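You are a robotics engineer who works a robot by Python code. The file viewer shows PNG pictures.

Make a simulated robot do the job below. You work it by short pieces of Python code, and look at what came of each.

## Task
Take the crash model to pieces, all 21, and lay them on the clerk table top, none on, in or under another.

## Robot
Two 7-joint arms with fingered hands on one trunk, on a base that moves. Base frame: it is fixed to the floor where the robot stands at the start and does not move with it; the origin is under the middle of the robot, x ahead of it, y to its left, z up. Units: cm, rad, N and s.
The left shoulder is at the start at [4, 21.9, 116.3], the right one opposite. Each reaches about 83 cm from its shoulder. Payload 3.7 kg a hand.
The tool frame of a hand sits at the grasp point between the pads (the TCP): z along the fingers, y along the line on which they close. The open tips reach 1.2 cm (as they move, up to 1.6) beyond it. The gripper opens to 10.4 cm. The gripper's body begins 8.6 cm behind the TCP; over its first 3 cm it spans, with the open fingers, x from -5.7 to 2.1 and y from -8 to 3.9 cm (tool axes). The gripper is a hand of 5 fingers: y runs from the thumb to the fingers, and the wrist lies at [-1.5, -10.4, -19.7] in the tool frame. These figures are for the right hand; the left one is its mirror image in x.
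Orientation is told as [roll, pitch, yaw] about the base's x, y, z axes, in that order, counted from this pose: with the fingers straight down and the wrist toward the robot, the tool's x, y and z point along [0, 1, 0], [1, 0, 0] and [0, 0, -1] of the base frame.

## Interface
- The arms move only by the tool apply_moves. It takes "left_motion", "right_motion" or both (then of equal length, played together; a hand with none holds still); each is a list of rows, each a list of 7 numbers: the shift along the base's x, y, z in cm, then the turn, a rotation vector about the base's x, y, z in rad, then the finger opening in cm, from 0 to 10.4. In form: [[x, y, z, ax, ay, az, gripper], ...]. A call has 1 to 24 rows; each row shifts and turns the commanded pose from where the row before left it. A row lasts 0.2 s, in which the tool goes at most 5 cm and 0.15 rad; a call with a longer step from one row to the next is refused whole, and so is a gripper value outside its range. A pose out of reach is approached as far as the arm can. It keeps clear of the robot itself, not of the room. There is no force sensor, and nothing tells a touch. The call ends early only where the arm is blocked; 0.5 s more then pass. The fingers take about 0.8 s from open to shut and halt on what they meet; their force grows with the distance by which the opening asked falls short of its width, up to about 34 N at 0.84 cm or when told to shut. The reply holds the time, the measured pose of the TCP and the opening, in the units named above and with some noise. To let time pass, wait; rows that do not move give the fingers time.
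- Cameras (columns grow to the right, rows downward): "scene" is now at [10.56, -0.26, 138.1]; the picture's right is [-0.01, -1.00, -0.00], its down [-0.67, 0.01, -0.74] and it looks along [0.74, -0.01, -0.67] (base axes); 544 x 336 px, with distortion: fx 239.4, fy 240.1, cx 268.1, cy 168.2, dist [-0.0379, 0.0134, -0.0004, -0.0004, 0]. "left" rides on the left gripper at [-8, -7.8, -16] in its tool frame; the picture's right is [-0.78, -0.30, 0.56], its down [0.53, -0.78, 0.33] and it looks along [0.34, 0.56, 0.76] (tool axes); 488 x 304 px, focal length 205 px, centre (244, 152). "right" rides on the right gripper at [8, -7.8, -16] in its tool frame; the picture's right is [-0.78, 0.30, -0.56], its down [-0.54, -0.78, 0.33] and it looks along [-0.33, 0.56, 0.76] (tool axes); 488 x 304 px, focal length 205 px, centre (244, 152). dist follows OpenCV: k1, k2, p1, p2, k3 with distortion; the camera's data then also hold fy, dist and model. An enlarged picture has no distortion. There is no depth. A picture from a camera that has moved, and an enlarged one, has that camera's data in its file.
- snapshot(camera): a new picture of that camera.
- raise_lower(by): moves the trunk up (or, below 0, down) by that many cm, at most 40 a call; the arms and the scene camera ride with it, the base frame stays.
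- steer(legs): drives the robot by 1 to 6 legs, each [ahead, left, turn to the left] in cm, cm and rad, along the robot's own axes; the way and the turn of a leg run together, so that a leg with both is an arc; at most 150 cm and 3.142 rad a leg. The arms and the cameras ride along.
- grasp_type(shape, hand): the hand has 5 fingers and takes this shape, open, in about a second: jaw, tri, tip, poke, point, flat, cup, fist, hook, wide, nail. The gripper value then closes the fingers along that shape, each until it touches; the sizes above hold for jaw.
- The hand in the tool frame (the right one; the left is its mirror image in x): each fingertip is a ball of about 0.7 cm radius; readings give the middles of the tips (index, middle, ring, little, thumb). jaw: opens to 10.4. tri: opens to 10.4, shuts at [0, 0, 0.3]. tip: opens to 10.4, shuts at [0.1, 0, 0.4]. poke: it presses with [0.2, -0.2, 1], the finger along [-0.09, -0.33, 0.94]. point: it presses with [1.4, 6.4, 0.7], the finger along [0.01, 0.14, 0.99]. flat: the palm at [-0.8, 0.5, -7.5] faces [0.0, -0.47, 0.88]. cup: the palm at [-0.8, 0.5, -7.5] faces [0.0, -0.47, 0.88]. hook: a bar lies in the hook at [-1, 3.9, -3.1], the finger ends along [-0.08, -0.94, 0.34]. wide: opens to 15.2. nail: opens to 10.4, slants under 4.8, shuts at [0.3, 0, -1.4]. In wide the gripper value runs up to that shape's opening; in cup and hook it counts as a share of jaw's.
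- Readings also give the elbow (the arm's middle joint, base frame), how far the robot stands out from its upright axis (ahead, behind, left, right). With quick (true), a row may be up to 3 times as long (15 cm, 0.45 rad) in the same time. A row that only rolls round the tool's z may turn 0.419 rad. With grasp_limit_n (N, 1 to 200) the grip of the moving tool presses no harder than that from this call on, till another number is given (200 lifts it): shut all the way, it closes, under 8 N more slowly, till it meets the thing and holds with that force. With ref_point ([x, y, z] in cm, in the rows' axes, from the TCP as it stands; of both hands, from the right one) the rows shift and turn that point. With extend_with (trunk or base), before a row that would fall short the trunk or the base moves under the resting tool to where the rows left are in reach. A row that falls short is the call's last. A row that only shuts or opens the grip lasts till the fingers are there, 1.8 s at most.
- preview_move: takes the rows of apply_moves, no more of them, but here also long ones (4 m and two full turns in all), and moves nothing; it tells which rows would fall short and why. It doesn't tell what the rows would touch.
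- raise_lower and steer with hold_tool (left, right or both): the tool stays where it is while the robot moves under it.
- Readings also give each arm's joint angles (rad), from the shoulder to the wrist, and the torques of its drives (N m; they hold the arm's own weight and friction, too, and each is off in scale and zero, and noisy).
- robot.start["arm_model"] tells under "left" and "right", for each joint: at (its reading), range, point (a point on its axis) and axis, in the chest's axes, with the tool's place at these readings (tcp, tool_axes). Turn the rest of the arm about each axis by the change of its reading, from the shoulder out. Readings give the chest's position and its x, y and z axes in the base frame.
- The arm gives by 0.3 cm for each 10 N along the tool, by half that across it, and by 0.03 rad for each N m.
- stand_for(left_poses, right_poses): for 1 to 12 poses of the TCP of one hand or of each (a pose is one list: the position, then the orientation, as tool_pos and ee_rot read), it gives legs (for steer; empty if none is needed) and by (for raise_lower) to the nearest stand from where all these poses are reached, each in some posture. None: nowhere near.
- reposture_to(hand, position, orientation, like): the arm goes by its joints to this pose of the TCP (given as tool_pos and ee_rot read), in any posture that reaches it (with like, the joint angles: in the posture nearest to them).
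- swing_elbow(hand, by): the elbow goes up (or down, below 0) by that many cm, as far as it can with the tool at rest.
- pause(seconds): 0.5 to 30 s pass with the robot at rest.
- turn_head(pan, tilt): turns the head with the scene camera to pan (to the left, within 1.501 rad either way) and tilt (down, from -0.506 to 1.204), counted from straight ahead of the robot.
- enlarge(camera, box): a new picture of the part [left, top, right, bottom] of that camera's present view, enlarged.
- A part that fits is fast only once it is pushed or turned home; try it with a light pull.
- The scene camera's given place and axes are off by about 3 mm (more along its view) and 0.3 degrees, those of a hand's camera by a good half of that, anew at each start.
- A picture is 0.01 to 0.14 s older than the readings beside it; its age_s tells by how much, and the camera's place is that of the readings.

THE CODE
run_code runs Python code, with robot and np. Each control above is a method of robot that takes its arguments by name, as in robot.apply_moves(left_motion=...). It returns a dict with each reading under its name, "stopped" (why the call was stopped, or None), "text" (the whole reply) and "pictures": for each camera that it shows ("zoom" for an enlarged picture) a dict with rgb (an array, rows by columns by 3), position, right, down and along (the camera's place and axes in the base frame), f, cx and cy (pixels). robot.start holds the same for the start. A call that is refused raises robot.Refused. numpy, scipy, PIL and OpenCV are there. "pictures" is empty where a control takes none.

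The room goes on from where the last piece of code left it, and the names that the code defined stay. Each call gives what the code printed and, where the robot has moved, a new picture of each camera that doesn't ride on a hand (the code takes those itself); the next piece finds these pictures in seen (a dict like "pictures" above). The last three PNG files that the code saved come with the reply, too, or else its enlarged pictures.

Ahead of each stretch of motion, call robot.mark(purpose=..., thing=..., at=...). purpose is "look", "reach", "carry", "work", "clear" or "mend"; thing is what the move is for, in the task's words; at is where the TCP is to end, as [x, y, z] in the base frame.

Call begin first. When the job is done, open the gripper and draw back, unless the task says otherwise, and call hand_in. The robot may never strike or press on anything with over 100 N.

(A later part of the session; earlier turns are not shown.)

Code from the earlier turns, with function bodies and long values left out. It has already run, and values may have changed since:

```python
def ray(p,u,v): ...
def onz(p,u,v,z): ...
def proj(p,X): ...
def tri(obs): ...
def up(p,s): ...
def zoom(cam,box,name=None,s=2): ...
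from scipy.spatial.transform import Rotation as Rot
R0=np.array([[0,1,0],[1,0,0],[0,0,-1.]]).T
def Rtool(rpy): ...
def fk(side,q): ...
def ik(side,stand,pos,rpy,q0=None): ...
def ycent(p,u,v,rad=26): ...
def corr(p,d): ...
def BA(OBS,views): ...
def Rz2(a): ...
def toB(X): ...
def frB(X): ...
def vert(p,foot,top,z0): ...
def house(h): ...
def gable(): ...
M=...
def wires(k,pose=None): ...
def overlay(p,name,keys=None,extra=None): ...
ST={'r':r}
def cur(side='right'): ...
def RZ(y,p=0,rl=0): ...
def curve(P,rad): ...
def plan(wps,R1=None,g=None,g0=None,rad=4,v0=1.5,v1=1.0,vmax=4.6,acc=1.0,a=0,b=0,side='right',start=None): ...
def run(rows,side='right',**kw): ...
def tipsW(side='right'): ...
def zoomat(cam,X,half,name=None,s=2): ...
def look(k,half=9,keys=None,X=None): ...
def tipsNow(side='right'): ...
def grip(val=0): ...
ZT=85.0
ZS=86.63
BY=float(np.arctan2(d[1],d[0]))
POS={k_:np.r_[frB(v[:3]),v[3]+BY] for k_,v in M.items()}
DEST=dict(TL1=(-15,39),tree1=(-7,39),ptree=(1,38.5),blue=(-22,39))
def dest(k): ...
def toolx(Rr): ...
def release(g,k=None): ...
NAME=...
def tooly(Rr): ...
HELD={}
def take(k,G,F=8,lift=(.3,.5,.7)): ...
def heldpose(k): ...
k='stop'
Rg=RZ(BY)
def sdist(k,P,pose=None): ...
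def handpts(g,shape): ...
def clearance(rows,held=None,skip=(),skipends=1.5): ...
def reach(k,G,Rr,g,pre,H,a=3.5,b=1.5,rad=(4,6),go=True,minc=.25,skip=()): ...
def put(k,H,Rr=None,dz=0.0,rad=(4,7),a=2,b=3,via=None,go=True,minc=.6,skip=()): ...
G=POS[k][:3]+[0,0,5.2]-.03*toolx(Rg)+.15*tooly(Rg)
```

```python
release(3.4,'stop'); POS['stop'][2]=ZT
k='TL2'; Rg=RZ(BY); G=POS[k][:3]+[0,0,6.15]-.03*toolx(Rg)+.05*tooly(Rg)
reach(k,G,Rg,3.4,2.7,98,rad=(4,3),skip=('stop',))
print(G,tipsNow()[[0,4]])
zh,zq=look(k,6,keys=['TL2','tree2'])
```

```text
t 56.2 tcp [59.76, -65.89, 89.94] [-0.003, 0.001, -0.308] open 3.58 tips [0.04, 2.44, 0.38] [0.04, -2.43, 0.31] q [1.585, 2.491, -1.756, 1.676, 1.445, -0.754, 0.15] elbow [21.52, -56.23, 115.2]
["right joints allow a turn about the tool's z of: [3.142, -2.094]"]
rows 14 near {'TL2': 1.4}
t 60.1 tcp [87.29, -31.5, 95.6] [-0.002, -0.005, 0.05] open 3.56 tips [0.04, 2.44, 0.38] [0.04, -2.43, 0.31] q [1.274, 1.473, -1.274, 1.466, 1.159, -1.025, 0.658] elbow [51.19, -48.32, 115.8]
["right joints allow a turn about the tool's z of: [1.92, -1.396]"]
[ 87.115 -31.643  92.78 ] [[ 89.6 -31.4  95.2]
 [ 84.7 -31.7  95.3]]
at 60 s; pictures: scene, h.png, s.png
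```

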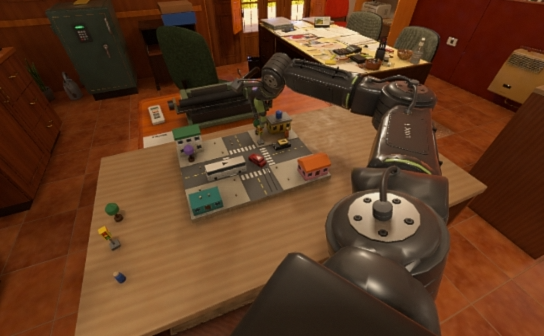

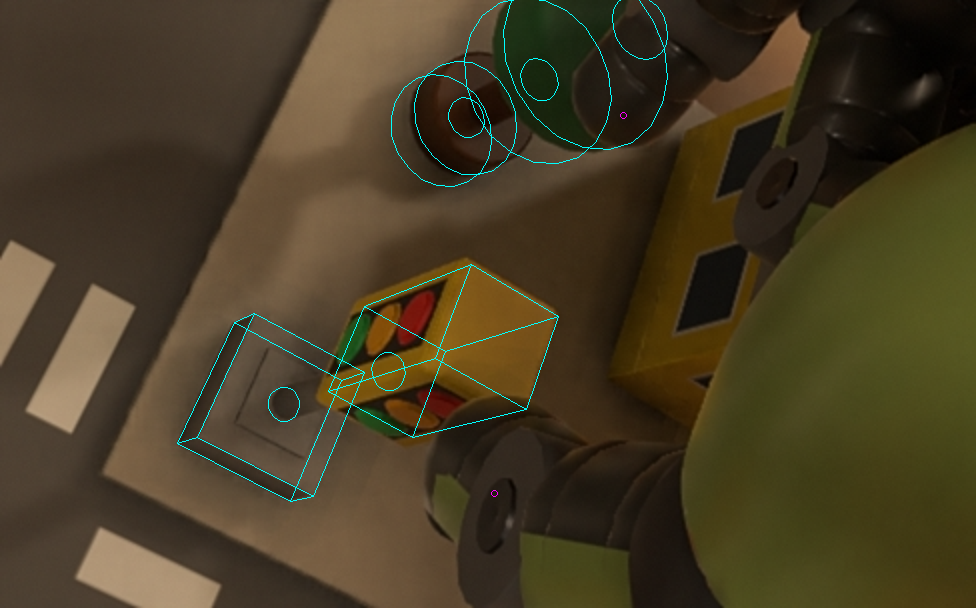

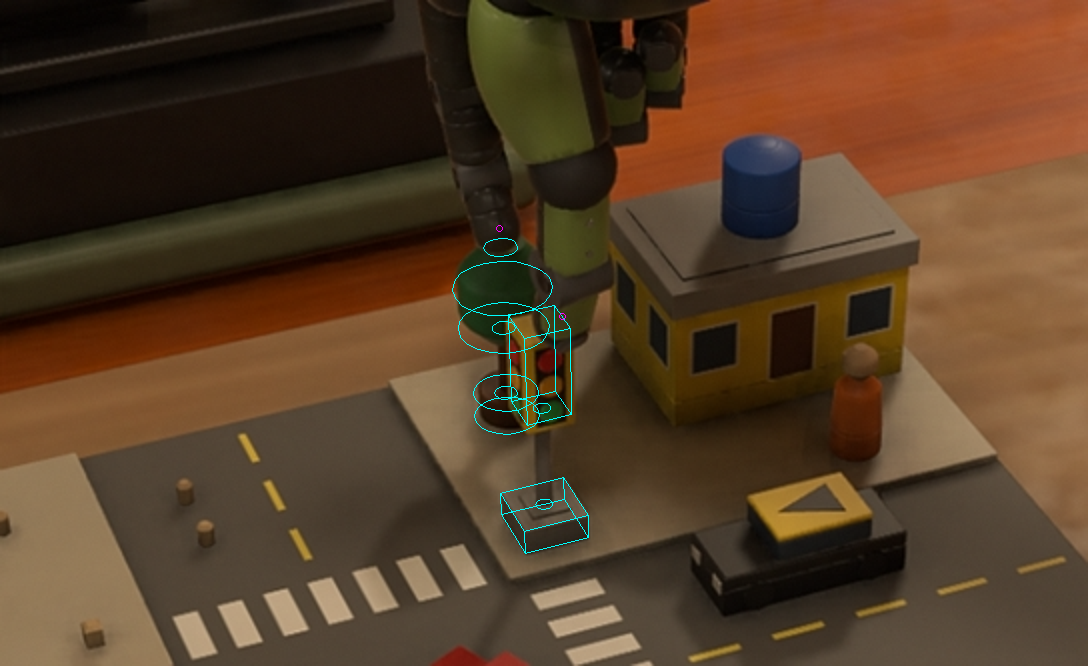

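```python
t2=onz(zh,482,106,ZS+.85); print(t2,POS['tree2']); POS['tree2'][:2]=t2[:2]
G=POS[k][:3]+[0,0,6.1]-.05*toolx(Rg)+.05*tooly(Rg)
take(k,G,6); POS[k]=heldpose(k)
zh,zq=look(k,6,keys=['TL2','tree2'])
put('TL2',99,RZ(-.3),go=False)
```

```text
[ 93.162 -32.436  87.48 ] [ 92.805 -32.273  86.63    0.05 ]
t 62.9 tcp [87.09, -31.68, 92.77] [-0.002, -0.005, 0.05] open 1.15 tips [0.16, 0.99, 0.4] [-0.01, -1.56, 0.24] q [1.216, 1.477, -1.304, 1.468, 1.143, -0.944, 0.696] elbow [51.02, -48.29, 115.19]
["right joints allow a turn about the tool's z of: [1.92, -1.396]"]
t 64.0 tcp [87.05, -31.75, 94.32] [-0.002, -0.005, 0.05] open 1.06 tips [0.16, 0.99, 0.4] [-0.01, -1.56, 0.24] q [1.237, 1.484, -1.281, 1.477, 1.152, -0.986, 0.677] elbow [51.19, -48.78, 115.56]
["right joints allow a turn about the tool's z of: [2.094, -1.396]"]
rows 14 near {}
at 64 s; pictures: scene, h.png, s.png
```

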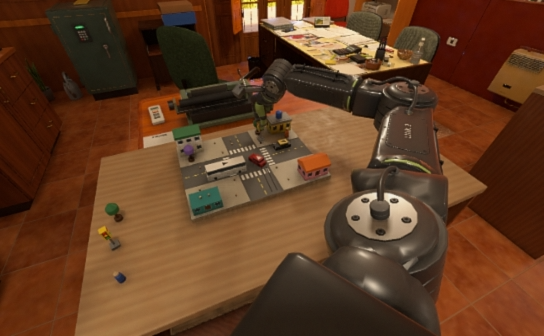

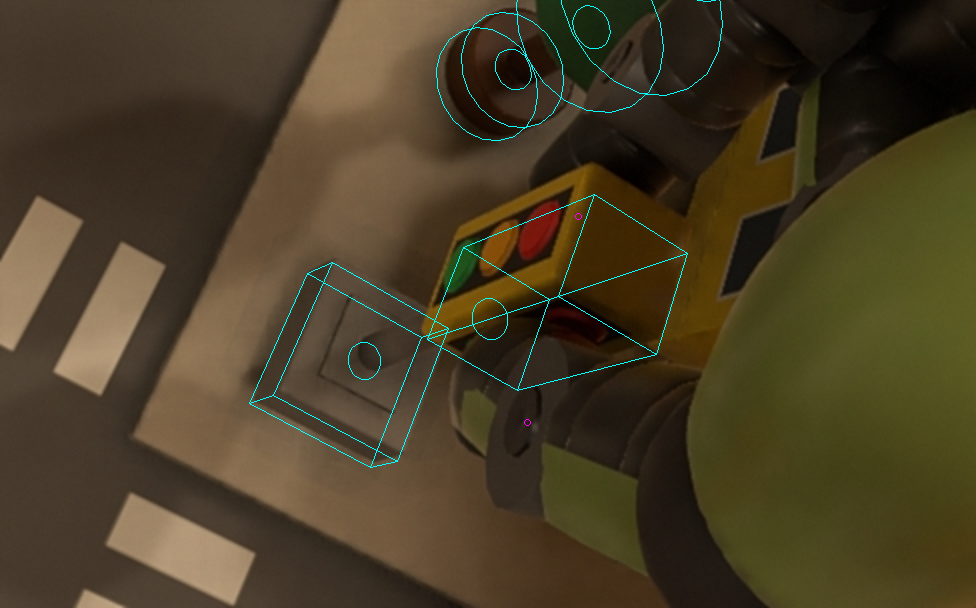

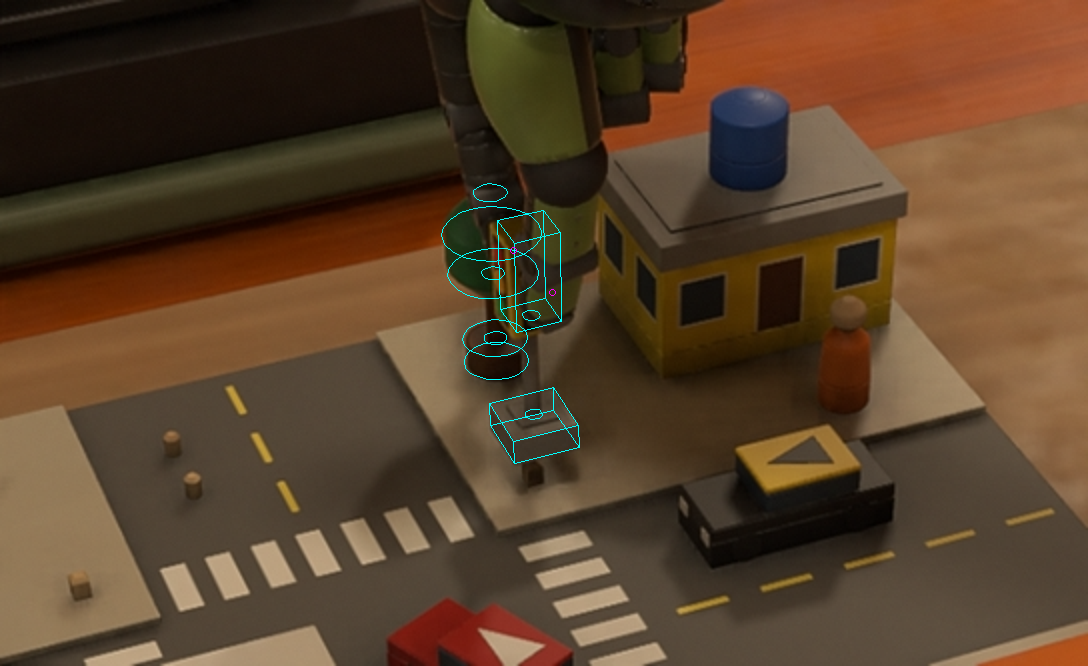

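```python
gap=put('TL2',98.5,RZ(-.3),dz=0.05)
zh=zoomat('right',cur()[0]-[0,0,3],6); overlay(zh,'p.png',['TL2'])
assert abs(gap)<.25
release(3.8,'TL2'); POS['TL2'][2]=ZT
k='tank'; Rg=RZ(-.2); G=POS[k][:3]+[0,0,1.85]-.03*toolx(Rg)+.05*tooly(Rg)
reach(k,G,Rg,4.4,2.4,98,rad=(3,2.5),skip=('TL2',))
print(G,tipsNow()[[0,4]])
zh,zq=look(k,6,keys=['tank','grey','tree2'])
```

```text
rows 14 near {}
t 67.3 tcp [67.69, -65.53, 91.31] [0.005, 0.002, -0.293] open 1.05 tips [0.16, 0.99, 0.4] [-0.01, -1.56, 0.24] q [1.548, 2.251, -1.742, 1.484, 1.489, -0.744, 0.192] elbow [28.98, -57.22, 116.58]
["right joints allow a turn about the tool's z of: [2.618, -1.222]"]
TL2 bottom over table 0.17
t 68.8 tcp [67.64, -65.36, 91.2] [0.005, 0.002, -0.293] open 3.89 tips [0.0, 2.6, 0.4] [-0.01, -2.6, 0.3] q [1.546, 2.25, -1.744, 1.484, 1.487, -0.742, 0.194] elbow [28.98, -57.22, 116.58]
["right joints allow a turn about the tool's z of: [2.618, -1.222]"]
rows 12 near {'tank': 1.4}
t 71.6 tcp [93.46, -40.93, 95.52] [-0.003, -0.002, -0.201] open 4.38 tips [-0.03, 2.85, 0.39] [-0.03, -3.01, 0.31] q [1.307, 1.353, -1.25, 1.007, 1.169, -1.021, 0.545] elbow [53.83, -45.54, 114.75]
["right joints allow a turn about the tool's z of: [1.047, -0.698]"]
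[ 93.376 -40.803  93.13 ] [[ 96.4 -41.4  95. ]
 [ 90.6 -40.2  95.1]]
at 72 s; pictures: scene, p.png, h.png, s.png
```

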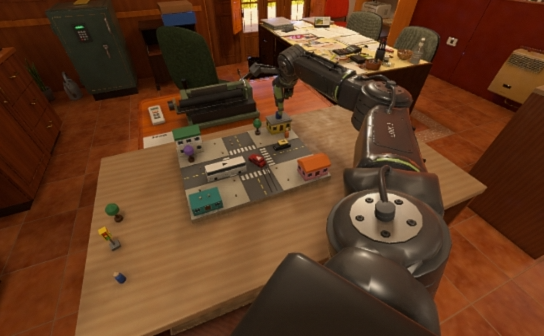

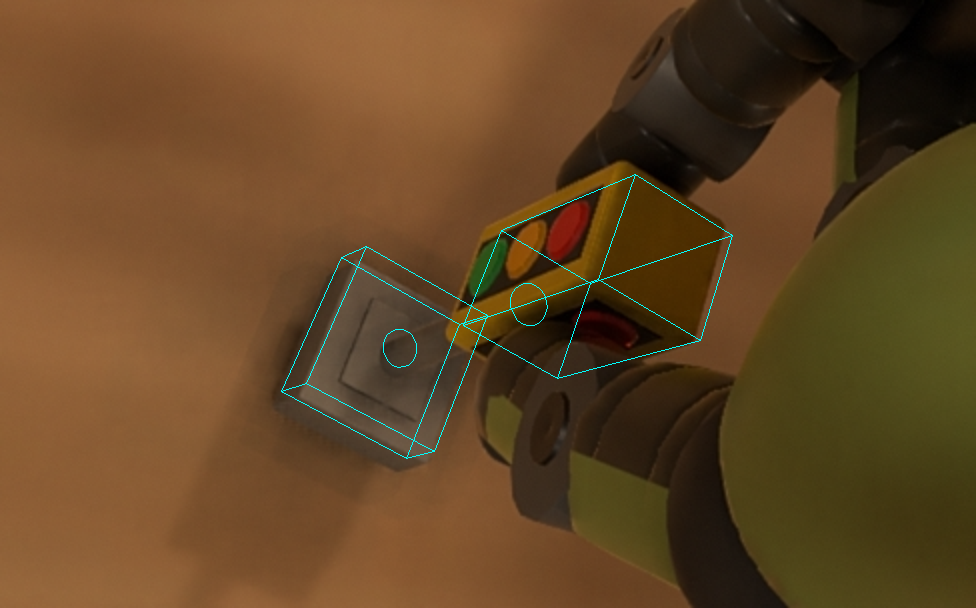

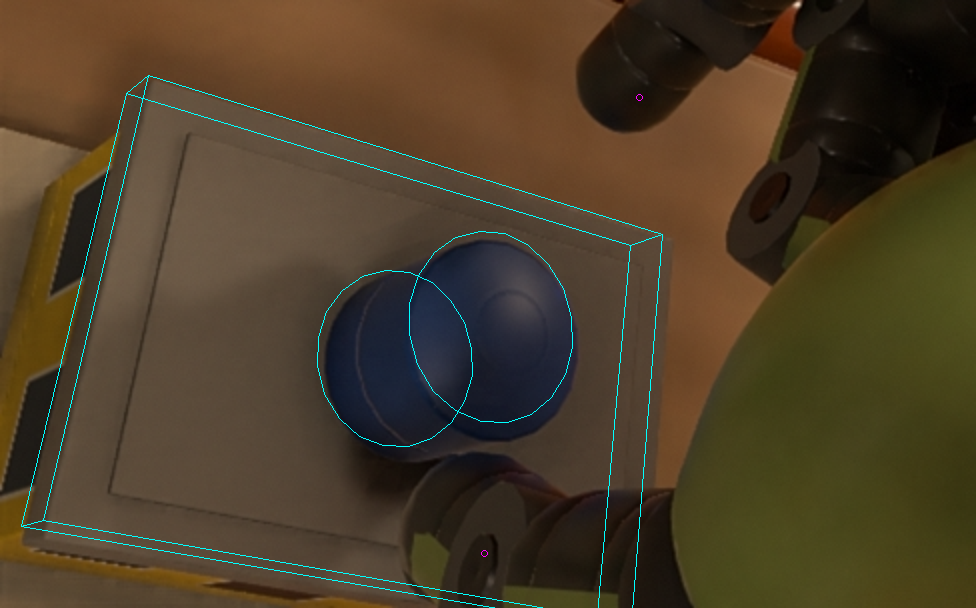

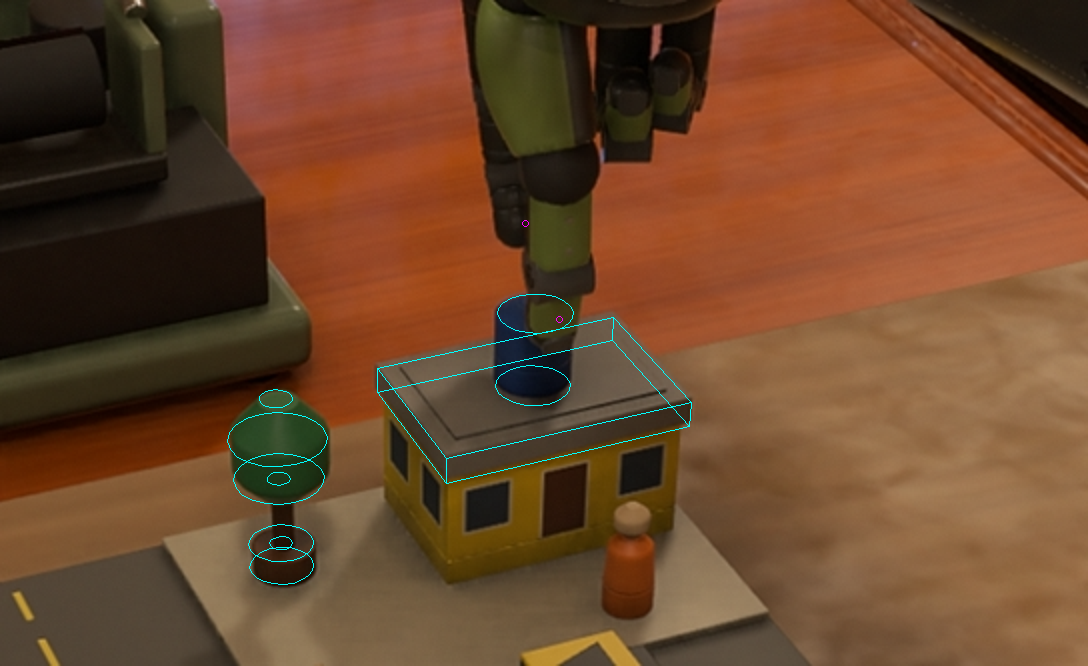

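```python
print('plate FL',tri([(zh,109,492),(zq,456,438)]),'plate BL',tri([(zh,189,133),(zq,400,369)]),'roof BL',tri([(zh,146,79),(zq,377,364)]))
print(onz(zh,495,341,93.9),onz(zh,402,370,91.5),POS['tank'],POS['grey'])
c=(onz(zh,495,341,93.9)+onz(zh,402,370,91.5))/2
POS['tank'][:3]=[c[0],c[1],91.48]
G=POS[k][:3]+[0,0,1.7]-.03*toolx(Rg)+.05*tooly(Rg)
take(k,G,7); POS[k]=heldpose(k)
zh,zq=look(k,6,keys=['tank','grey','yellow'])
```

```text
plate FL (array([ 90.787, -37.323,  91.669]), [0.04, 0.04]) plate BL (array([ 95.228, -37.135,  91.532]), [0.05, 0.05]) roof BL (array([ 95.698, -36.477,  91.557]), [0.02, 0.02])
[ 93.119 -40.757  93.9  ] [ 93.129 -40.767  91.5  ] [ 93.333 -40.764  91.28    0.05 ] [ 93.333 -40.764  90.43    0.05 ]
t 73.9 tcp [93.07, -40.73, 93.24] [-0.003, -0.002, -0.201] open 2.1 tips [0.1, 1.38, 0.49] [-0.04, -2.01, 0.3] q [1.25, 1.36, -1.264, 1.025, 1.178, -0.962, 0.581] elbow [53.58, -46.08, 114.83]
["right joints allow a turn about the tool's z of: [1.222, -0.873]"]
t 75.0 tcp [93.25, -40.64, 94.63] [-0.003, -0.004, -0.201] open 2.12 tips [0.15, 1.48, 0.4] [-0.04, -2.01, 0.3] q [1.276, 1.358, -1.248, 1.023, 1.168, -0.998, 0.565] elbow [53.71, -45.68, 114.78]
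["right joints allow a turn about the tool's z of: [1.222, -0.873]"]
at 75 s; pictures: scene, h.png, s.png
```

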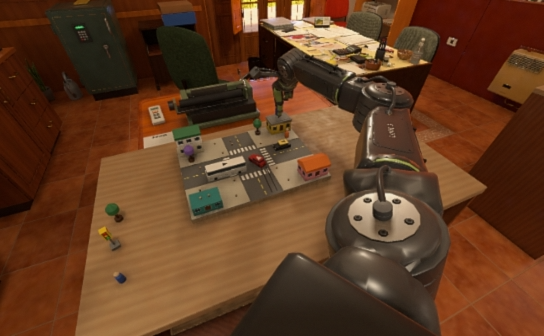

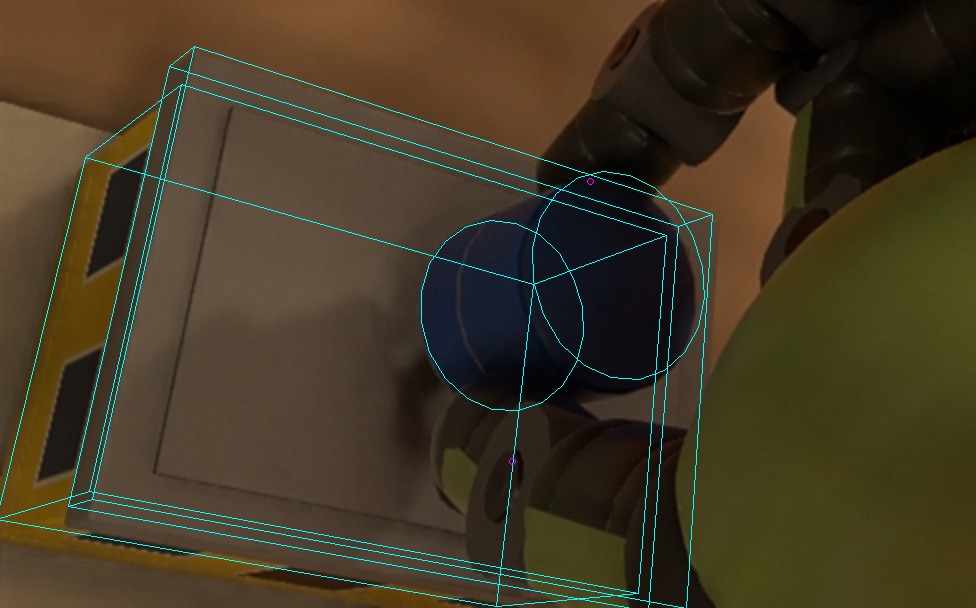

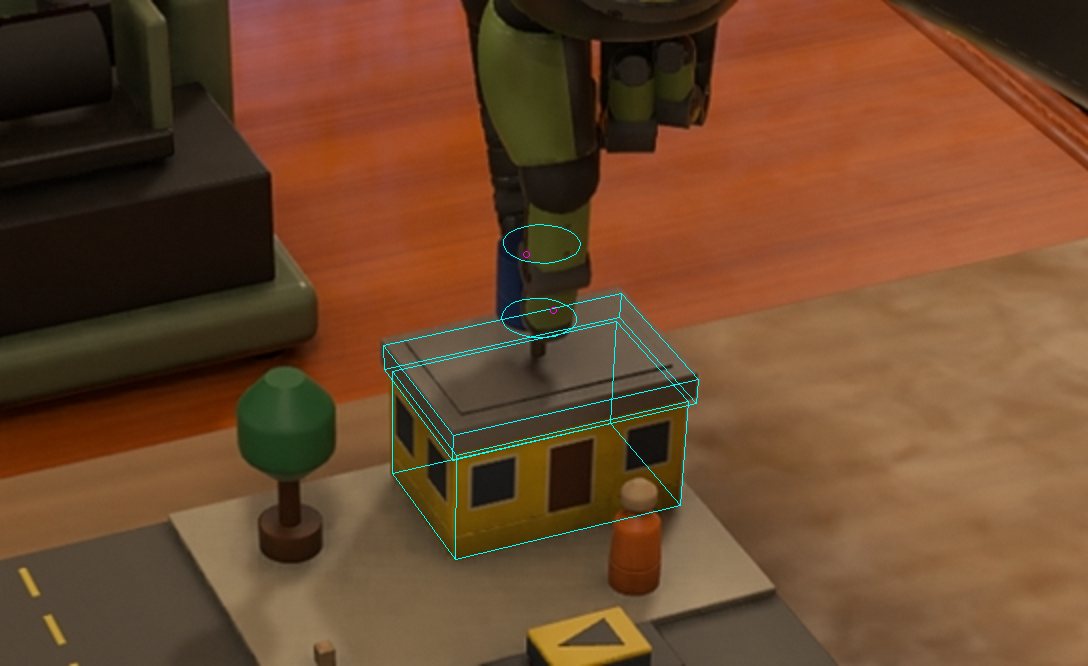

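```python
DEST['tank']=(1.5,-38.5)
gap=put('tank',96,RZ(-.5),dz=-0.05,rad=(2,8))
zh=zoomat('right',cur()[0]-[0,0,2],6); overlay(zh,'p.png',['tank'])
assert abs(gap)<.3
release(4.6,'tank'); POS['tank'][2]=ZT
for n in ('grey','yellow'): POS[n][:2]=[93.15,-40.75]
M['yellow'][4]=house(3.95); POS['grey'][2]=ZS+3.95; M['grey'][4]=[('box',5.5,8.15,0,.9,0,0),('cyl',.25,.25,.9,1.6)]
k='tree2'; Rg=RZ(-.05); G=POS[k][:3]+[0,0,4.45]-.03*toolx(Rg)+.1*tooly(Rg)
reach(k,G,Rg,5.2,3.1,96.5,rad=(5,2.5),skip=('tank',))
print(G,tipsNow()[[0,4]])
zh,zq=look(k,6,keys=['grey','tree2'])
```

```text
rows 11 near {}
t 77.6 tcp [83.12, -63.7, 86.7] [0.001, 0.004, -0.504] open 2.12 tips [0.07, 1.49, 0.4] [-0.04, -2.01, 0.3] q [1.073, 1.672, -1.583, 0.913, 1.637, -0.606, 0.483] elbow [46.64, -51.97, 116.17]
["right joints allow a turn about the tool's z of: [1.047, 0.0]"]
tank bottom over table -0.06
t 79.1 tcp [83.14, -63.67, 86.72] [0.001, 0.004, -0.504] open 4.62 tips [0.0, 2.92, 0.45] [-0.01, -3.12, 0.24] q [1.073, 1.672, -1.583, 0.913, 1.635, -0.606, 0.483] elbow [46.64, -51.97, 116.17]
["right joints allow a turn about the tool's z of: [1.047, 0.0]"]
rows 12 near {'tree2': 1.3}
t 82.1 tcp [93.3, -32.27, 94.12] [-0.002, -0.005, -0.049] open 5.05 tips [0.06, 3.13, 0.39] [-0.02, -3.28, 0.3] q [1.288, 1.279, -1.215, 1.122, 1.126, -1.045, 0.569] elbow [55.23, -43.88, 113.2]
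["right joints allow a turn about the tool's z of: [1.222, -0.873]"]
[ 93.261 -32.471  91.08 ] [[ 96.5 -32.5  93.7]
 [ 90.  -32.2  93.8]]
at 82 s; pictures: scene, p.png, h.png, s.png
```

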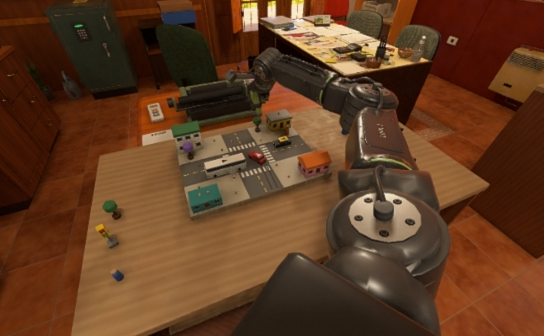

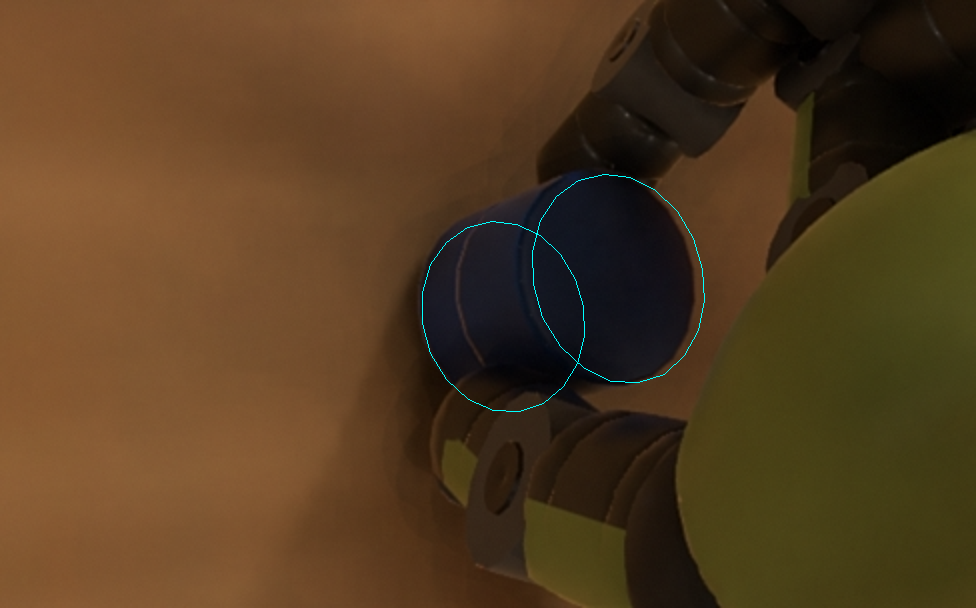

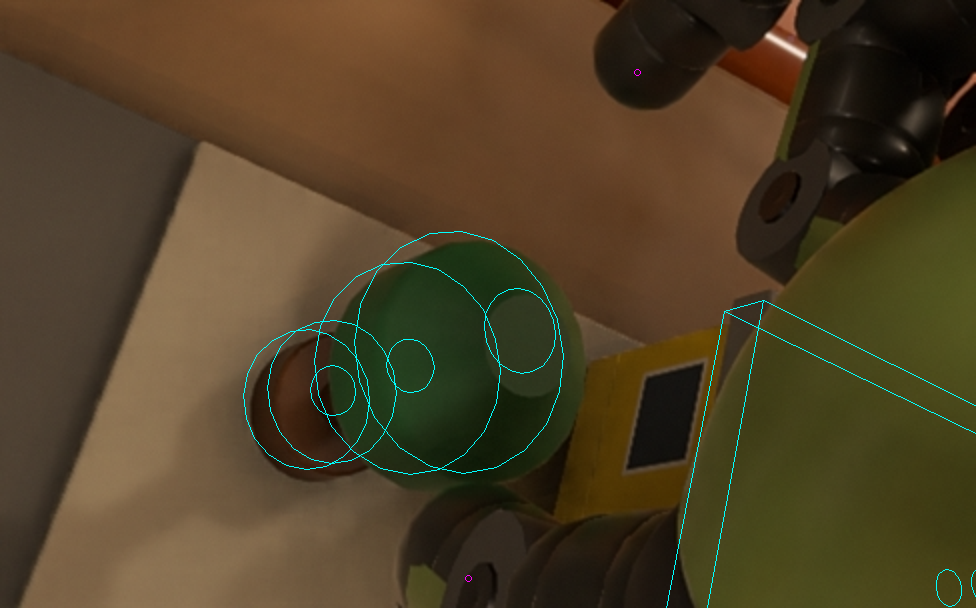

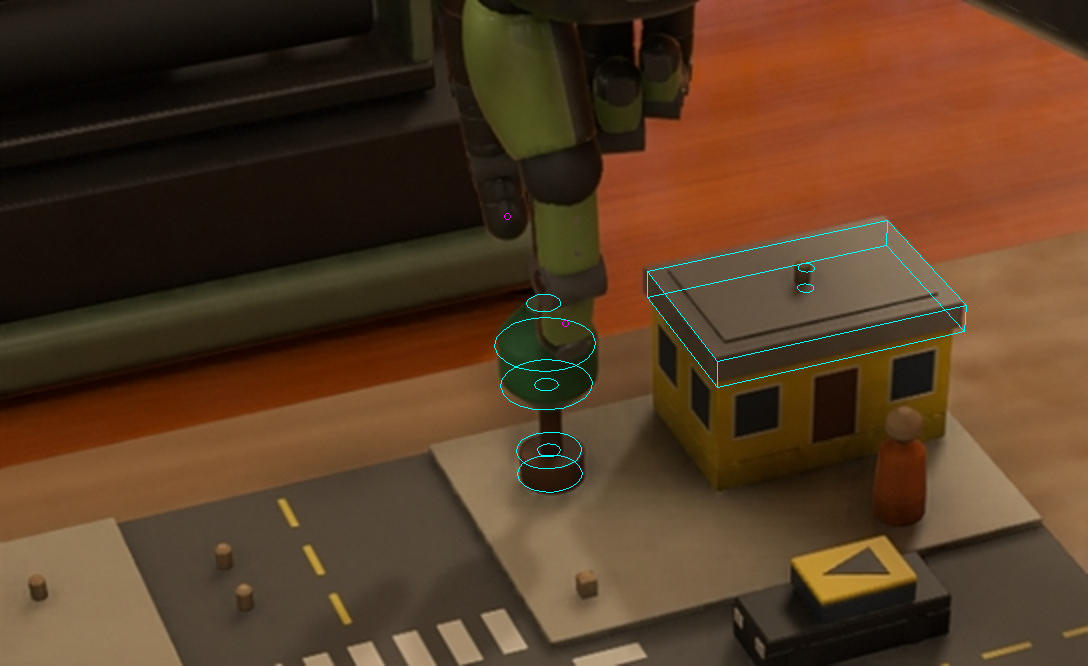

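```python
a1=onz(zh,531,346,ZS+6.05); a2=onz(zh,315,410,ZS); print(a1,a2,POS[k]); POS[k][:2]=(a1[:2]+a2[:2])/2
G=POS[k][:3]+[0,0,4.5]-.03*toolx(Rg)+.1*tooly(Rg)
take(k,G,7); POS[k]=heldpose(k)
zh,zq=look(k,6,keys=['grey','tree2'])
put('tree2',99,RZ(-.4),go=False,rad=(2.5,6))
```

```text
[ 93.03  -32.605  92.68 ] [ 93.054 -32.598  86.63 ] [ 93.162 -32.436  86.63    0.05 ]
t 84.9 tcp [93.09, -32.85, 91.34] [-0.002, -0.005, -0.049] open 2.4 tips [0.04, 1.72, 0.38] [0.02, -2.14, 0.29] q [1.218, 1.281, -1.246, 1.112, 1.138, -0.951, 0.599] elbow [54.99, -43.71, 113.1]
["right joints allow a turn about the tool's z of: [1.222, -0.873]"]
t 86.0 tcp [93.33, -32.72, 92.71] [-0.002, -0.005, -0.049] open 2.33 tips [0.04, 1.72, 0.38] [0.02, -2.14, 0.29] q [1.243, 1.285, -1.23, 1.115, 1.136, -0.986, 0.581] elbow [54.71, -43.5, 113.17]
["right joints allow a turn about the tool's z of: [1.222, -0.873]"]
rows 14 near {}
at 86 s; pictures: scene, h.png, s.png
```

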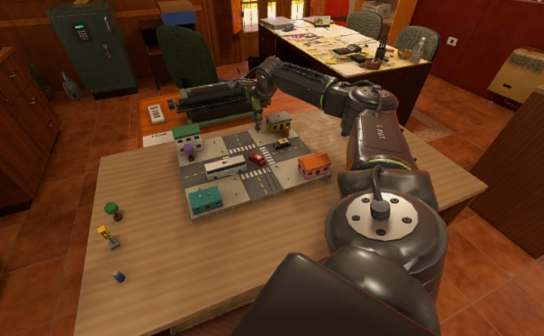

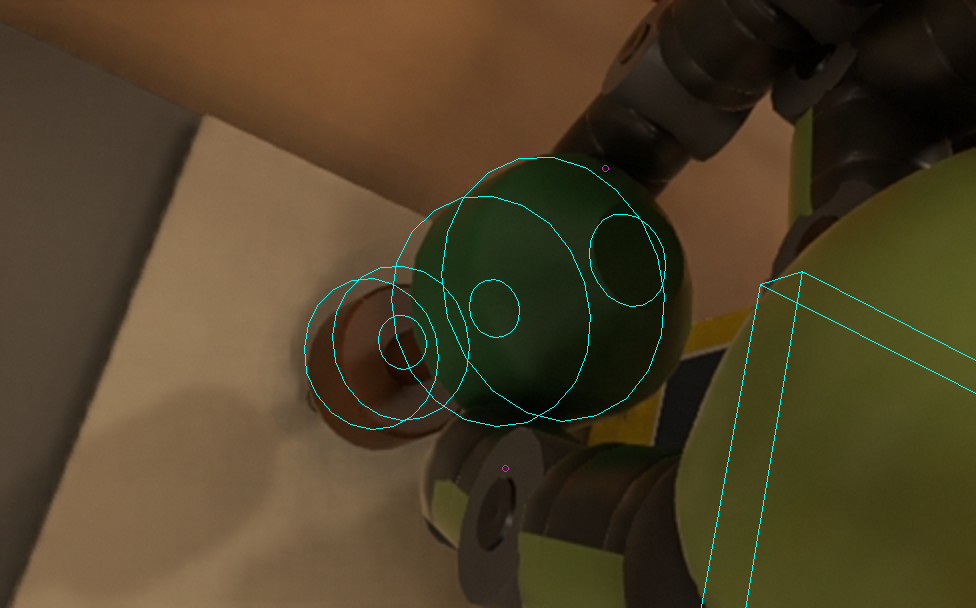

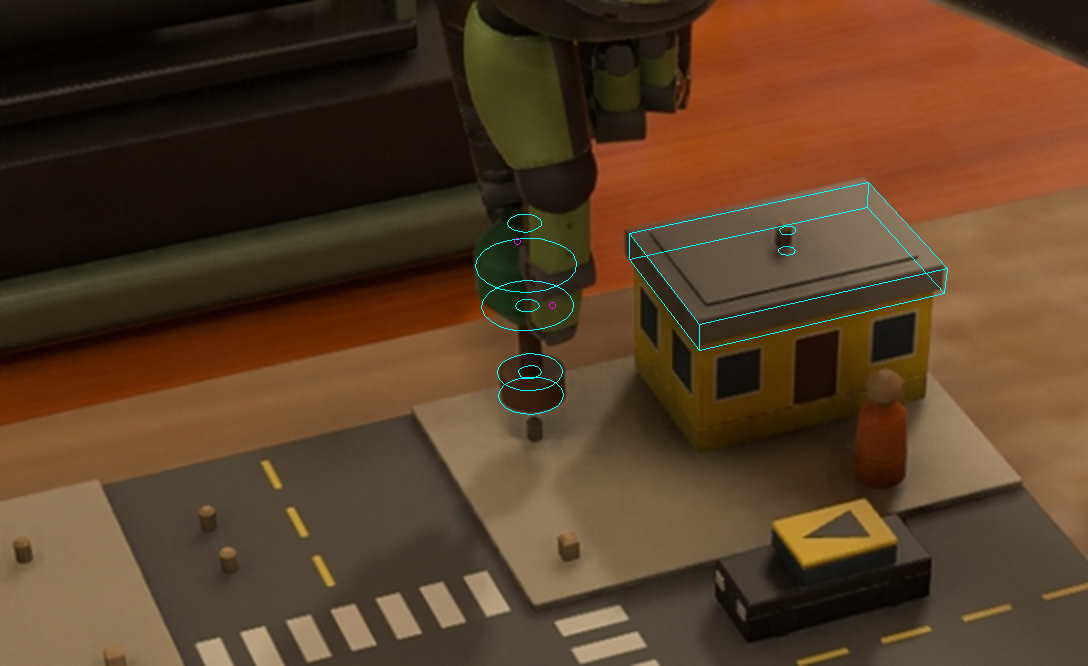

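```python
gap=put('tree2',98.5,RZ(-.4),dz=0.05,rad=(2.5,6))
zh=zoomat('right',cur()[0]-[0,0,3],6); overlay(zh,'p.png',['tree2'])
assert abs(gap)<.3
release(5.0,'tree2'); POS['tree2'][2]=ZT
k='orange'; Rg=RZ(-1.25); G=POS[k][:3]+[0,0,2.0]-.03*toolx(Rg)+.1*tooly(Rg)
reach(k,G,Rg,3.3,3.2,95,rad=(2.5,2.5),skip=('tree2',),a=3,b=2)
print(G,tipsNow()[[0,4]],clearance(plan([G])))
zh,zq=look(k,6,keys=['orange','yellow','grey','taxi'])
```

```text
rows 14 near {}
t 89.2 tcp [75.67, -64.85, 89.74] [0.0, 0.003, -0.4] open 2.46 tips [0.04, 1.72, 0.38] [-0.04, -2.19, 0.21] q [1.292, 1.972, -1.698, 1.258, 1.543, -0.627, 0.412] elbow [38.01, -55.89, 118.68]
["right joints allow a turn about the tool's z of: [1.92, -0.873]"]
tree2 bottom over table 0.03
t 90.7 tcp [75.66, -64.84, 89.76] [0.0, 0.003, -0.398] open 4.97 tips [-0.01, 3.2, 0.42] [0.01, -3.29, 0.32] q [1.292, 1.974, -1.698, 1.26, 1.543, -0.628, 0.412] elbow [38.01, -55.89, 118.68]
["right joints allow a turn about the tool's z of: [1.92, -0.873]"]
rows 10 near {'yellow': 1.5, 'grey': 1.2, 'orange': 1.3}
t 93.2 tcp [87.97, -41.86, 91.7] [-0.002, 0.002, -1.254] open 3.36 tips [0.04, 2.32, 0.46] [-0.01, -2.47, 0.39] q [1.206, 1.237, -1.194, 1.079, 0.812, -1.614, 1.679] elbow [55.67, -42.7, 112.68]
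["right joints allow a turn about the tool's z of: [0.524, -2.269]"]
[ 87.913 -41.988  88.63 ] [[ 88.6 -44.   91.4]
 [ 87.  -39.6  91.5]] {'yellow': 0.9, 'grey': 0.7, 'orange': 0.6, 'taxi': 2.0}
at 93 s; pictures: scene, p.png, h.png, s.png
```

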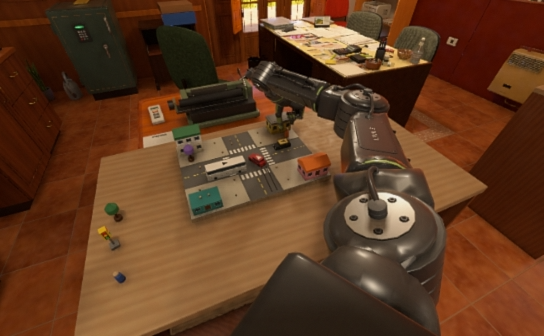

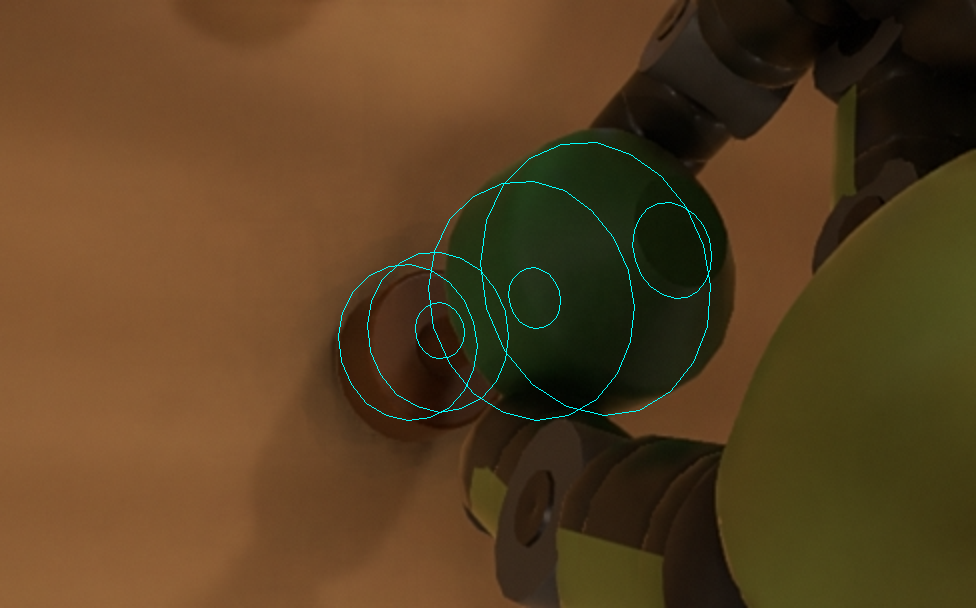

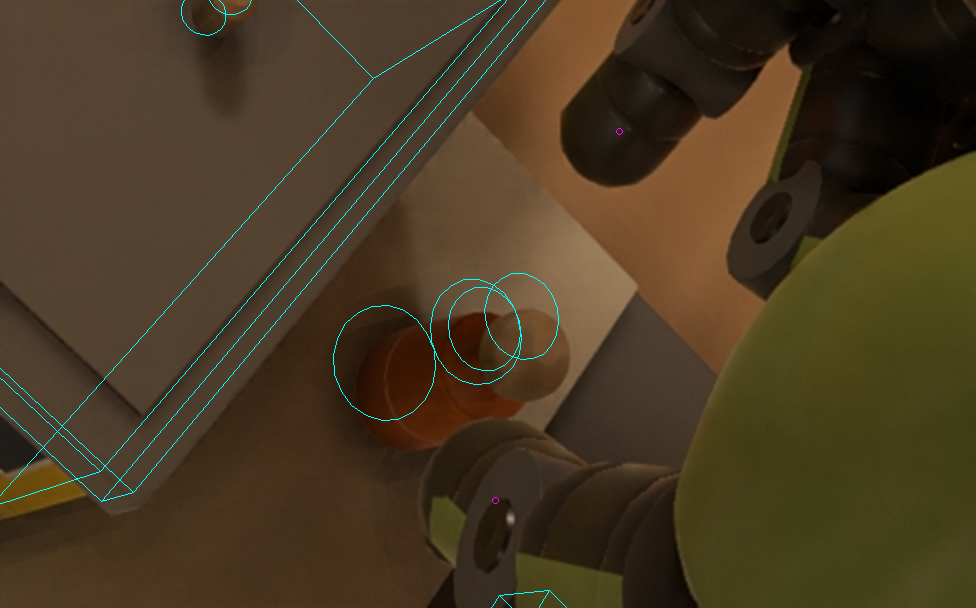

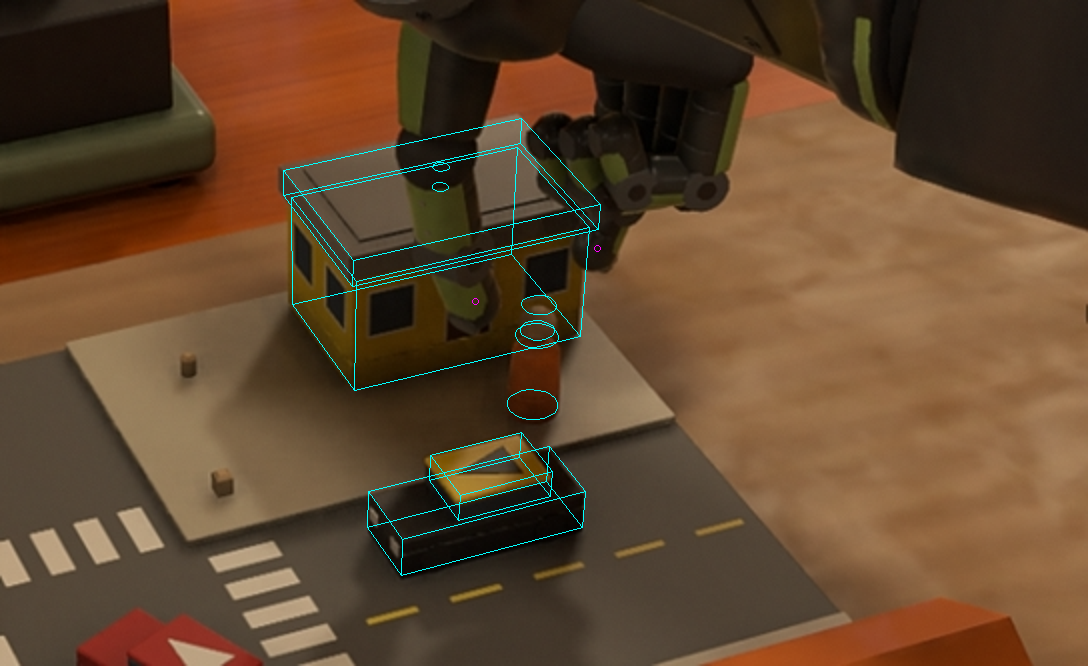

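```python
a1=onz(zh,524,355,ZS+3.1); a2=onz(zh,409,392,ZS); print(a1,a2,POS[k],tri([(zh,524,355),(zq,539,317)])); POS[k][:2]=(a1[:2]+a2[:2])/2
G=POS[k][:3]+[0,0,1.95]-.03*toolx(Rg)+.1*tooly(Rg)
take(k,G,7); POS[k]=heldpose(k)
zh,zq=look(k,6,keys=['orange','grey'])
DEST['orange']=(-29,-38)
put('orange',96,RZ(-.8),go=False,rad=(2.5,5))
```

```text
[ 87.425 -41.826  89.73 ] [ 87.382 -41.843  86.63 ] [ 87.91  -41.884  86.63    0.05 ] (array([ 87.527, -41.689,  90.065]), [0.04, 0.04])
t 96.1 tcp [87.38, -41.92, 88.72] [-0.002, 0.002, -1.252] open 1.36 tips [0.21, 1.16, 0.36] [0.01, -1.43, 0.2] q [1.129, 1.241, -1.199, 1.094, 0.831, -1.56, 1.735] elbow [55.47, -43.1, 112.03]
["right joints allow a turn about the tool's z of: [0.524, -2.269]"]
t 97.2 tcp [87.33, -41.86, 90.06] [-0.002, 0.002, -1.252] open 1.47 tips [0.11, 1.18, 0.21] [0.01, -1.43, 0.2] q [1.154, 1.25, -1.187, 1.11, 0.824, -1.592, 1.717] elbow [55.24, -43.52, 112.55]
["right joints allow a turn about the tool's z of: [0.698, -2.269]"]
rows 15 near {'grey': 1.6}
at 97 s; pictures: scene, h.png, s.png
```

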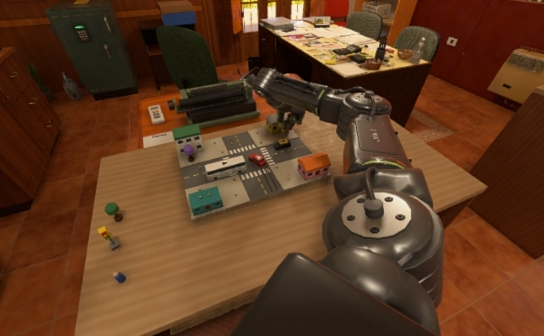

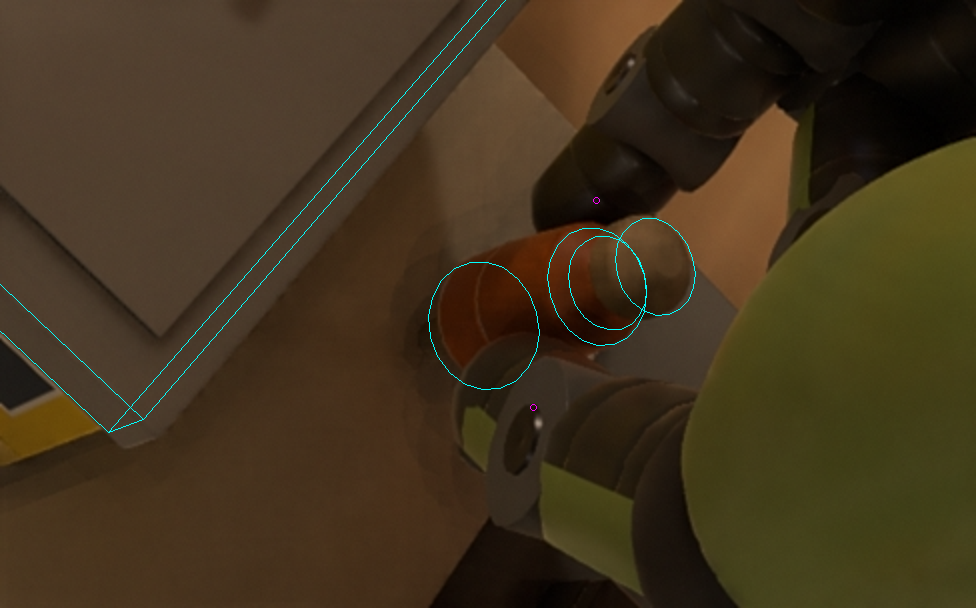

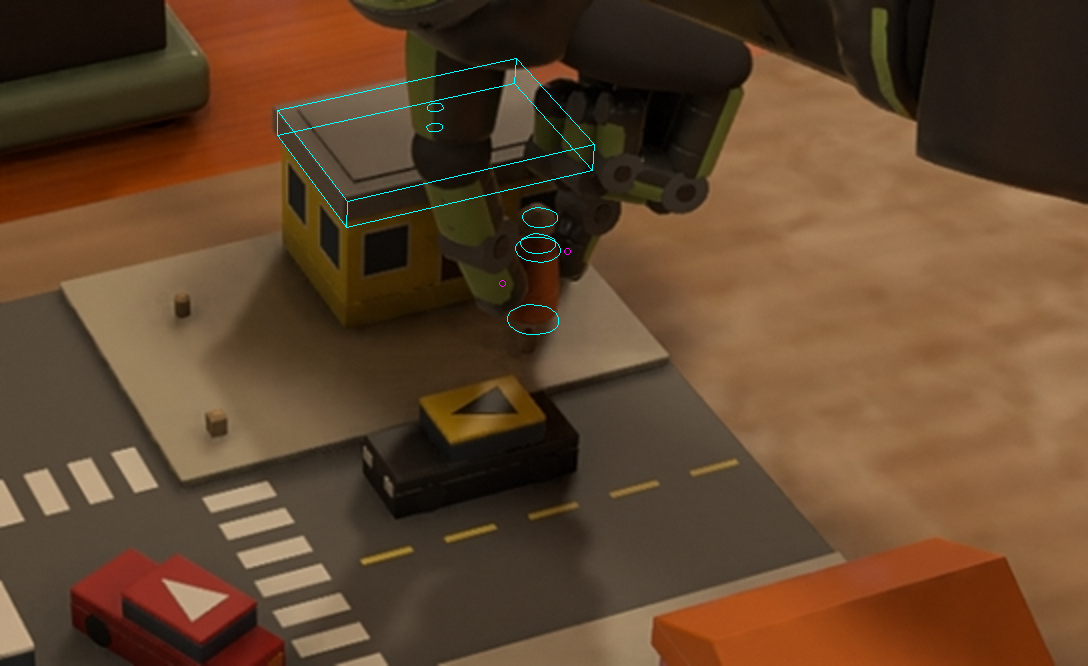

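```python
gap=put('orange',95.5,RZ(-.8),dz=0.0,rad=(2.5,5))
zh=zoomat('right',cur()[0]-[0,0,2],6); overlay(zh,'p.png',['orange'])
assert abs(gap)<.3
release(3.6,'orange'); POS['orange'][2]=ZT
k='ptree'; Rg=RZ(1.2,0,-.45); tz=(Rg.as_matrix()@R0)[:,2]
G=POS[k][:3]+[0,0,4.15]-.35*tz+.1*tooly(Rg)
reach(k,G,Rg,4.9,3.2,98,rad=(5,2.5),skip=('orange',),a=5,b=3,go=False)
P_=handpts(4.9,'tip'); W=G+P_[:,:3]@(Rg.as_matrix()@R0).T
print({o:round(float((sdist(o,W)-P_[:,3]).min()),2) for o in ('groof','white','beige','bus','ptree')})
print(robot.preview_move(right_motion=[[*map(float,G-cur()[0]),*map(float,(Rg*cur()[1].inv()).as_rotvec()),4.9]])['text'])
```

```text
rows 15 near {'grey': 1.6}
t 101.8 tcp [52.59, -64.5, 87.23] [0.003, -0.003, -0.804] open 1.48 tips [0.11, 1.18, 0.21] [0.0, -1.29, 0.19] q [0.956, 2.466, -1.957, 1.979, 0.632, -0.436, 1.754] elbow [25.13, -54.18, 129.11]
["right joints allow a turn about the tool's z of: [2.443, -6.283]"]
orange bottom over table 0.14
t 104.0 tcp [52.71, -64.52, 87.06] [0.003, -0.001, -0.804] open 3.85 tips [0.0, 2.43, 0.35] [0.06, -2.63, 0.31] q [0.958, 2.463, -1.957, 1.976, 0.63, -0.438, 1.756] elbow [25.28, -54.04, 129.49]
["right joints allow a turn about the tool's z of: [2.443, -6.283]"]
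rows 20 near {'white': 1.2, 'groof': 0.9, 'ptree': 1.2}
right hand would fall short: row 4 (row 4: joint 2, 7 at its end (1 is at the shoulder); short by 3.8 cm and 0.122 rad; another posture of the arm reaches the last pose; with extend_with the robot looks for a place from which the rows are in reach)
right fingertips at the last pose, as now bent (base frame): [[86.7, -5.5, 94.1], [84.3, -7.7, 99.1], [85.3, -8.4, 100.5], [85.9, -8.7, 101.6], [84.9, -10.3, 94.2]]
Traceback (most recent call last):
  File "code45", line 7, in <module>
    reach(k,G,Rg,4.9,3.2,98,rad=(5,2.5),skip=('orange',),a=5,b=3,go=False)
    ~~~~~^^^^^^^^^^^^^^^^^^^^^^^^^^^^^^^^^^^^^^^^^^^^^^^^^^^^^^^^^^^^^^^^^
  File "code35", line 35, in reach
    if 'every row is in reach' not in pv['text']: print(pv['text']); raise RuntimeError('reach')
                                                                     ^^^^^^^^^^^^^^^^^^^^^^^^^^^
RuntimeError: reach
at 104 s; pictures: scene, p.png
```

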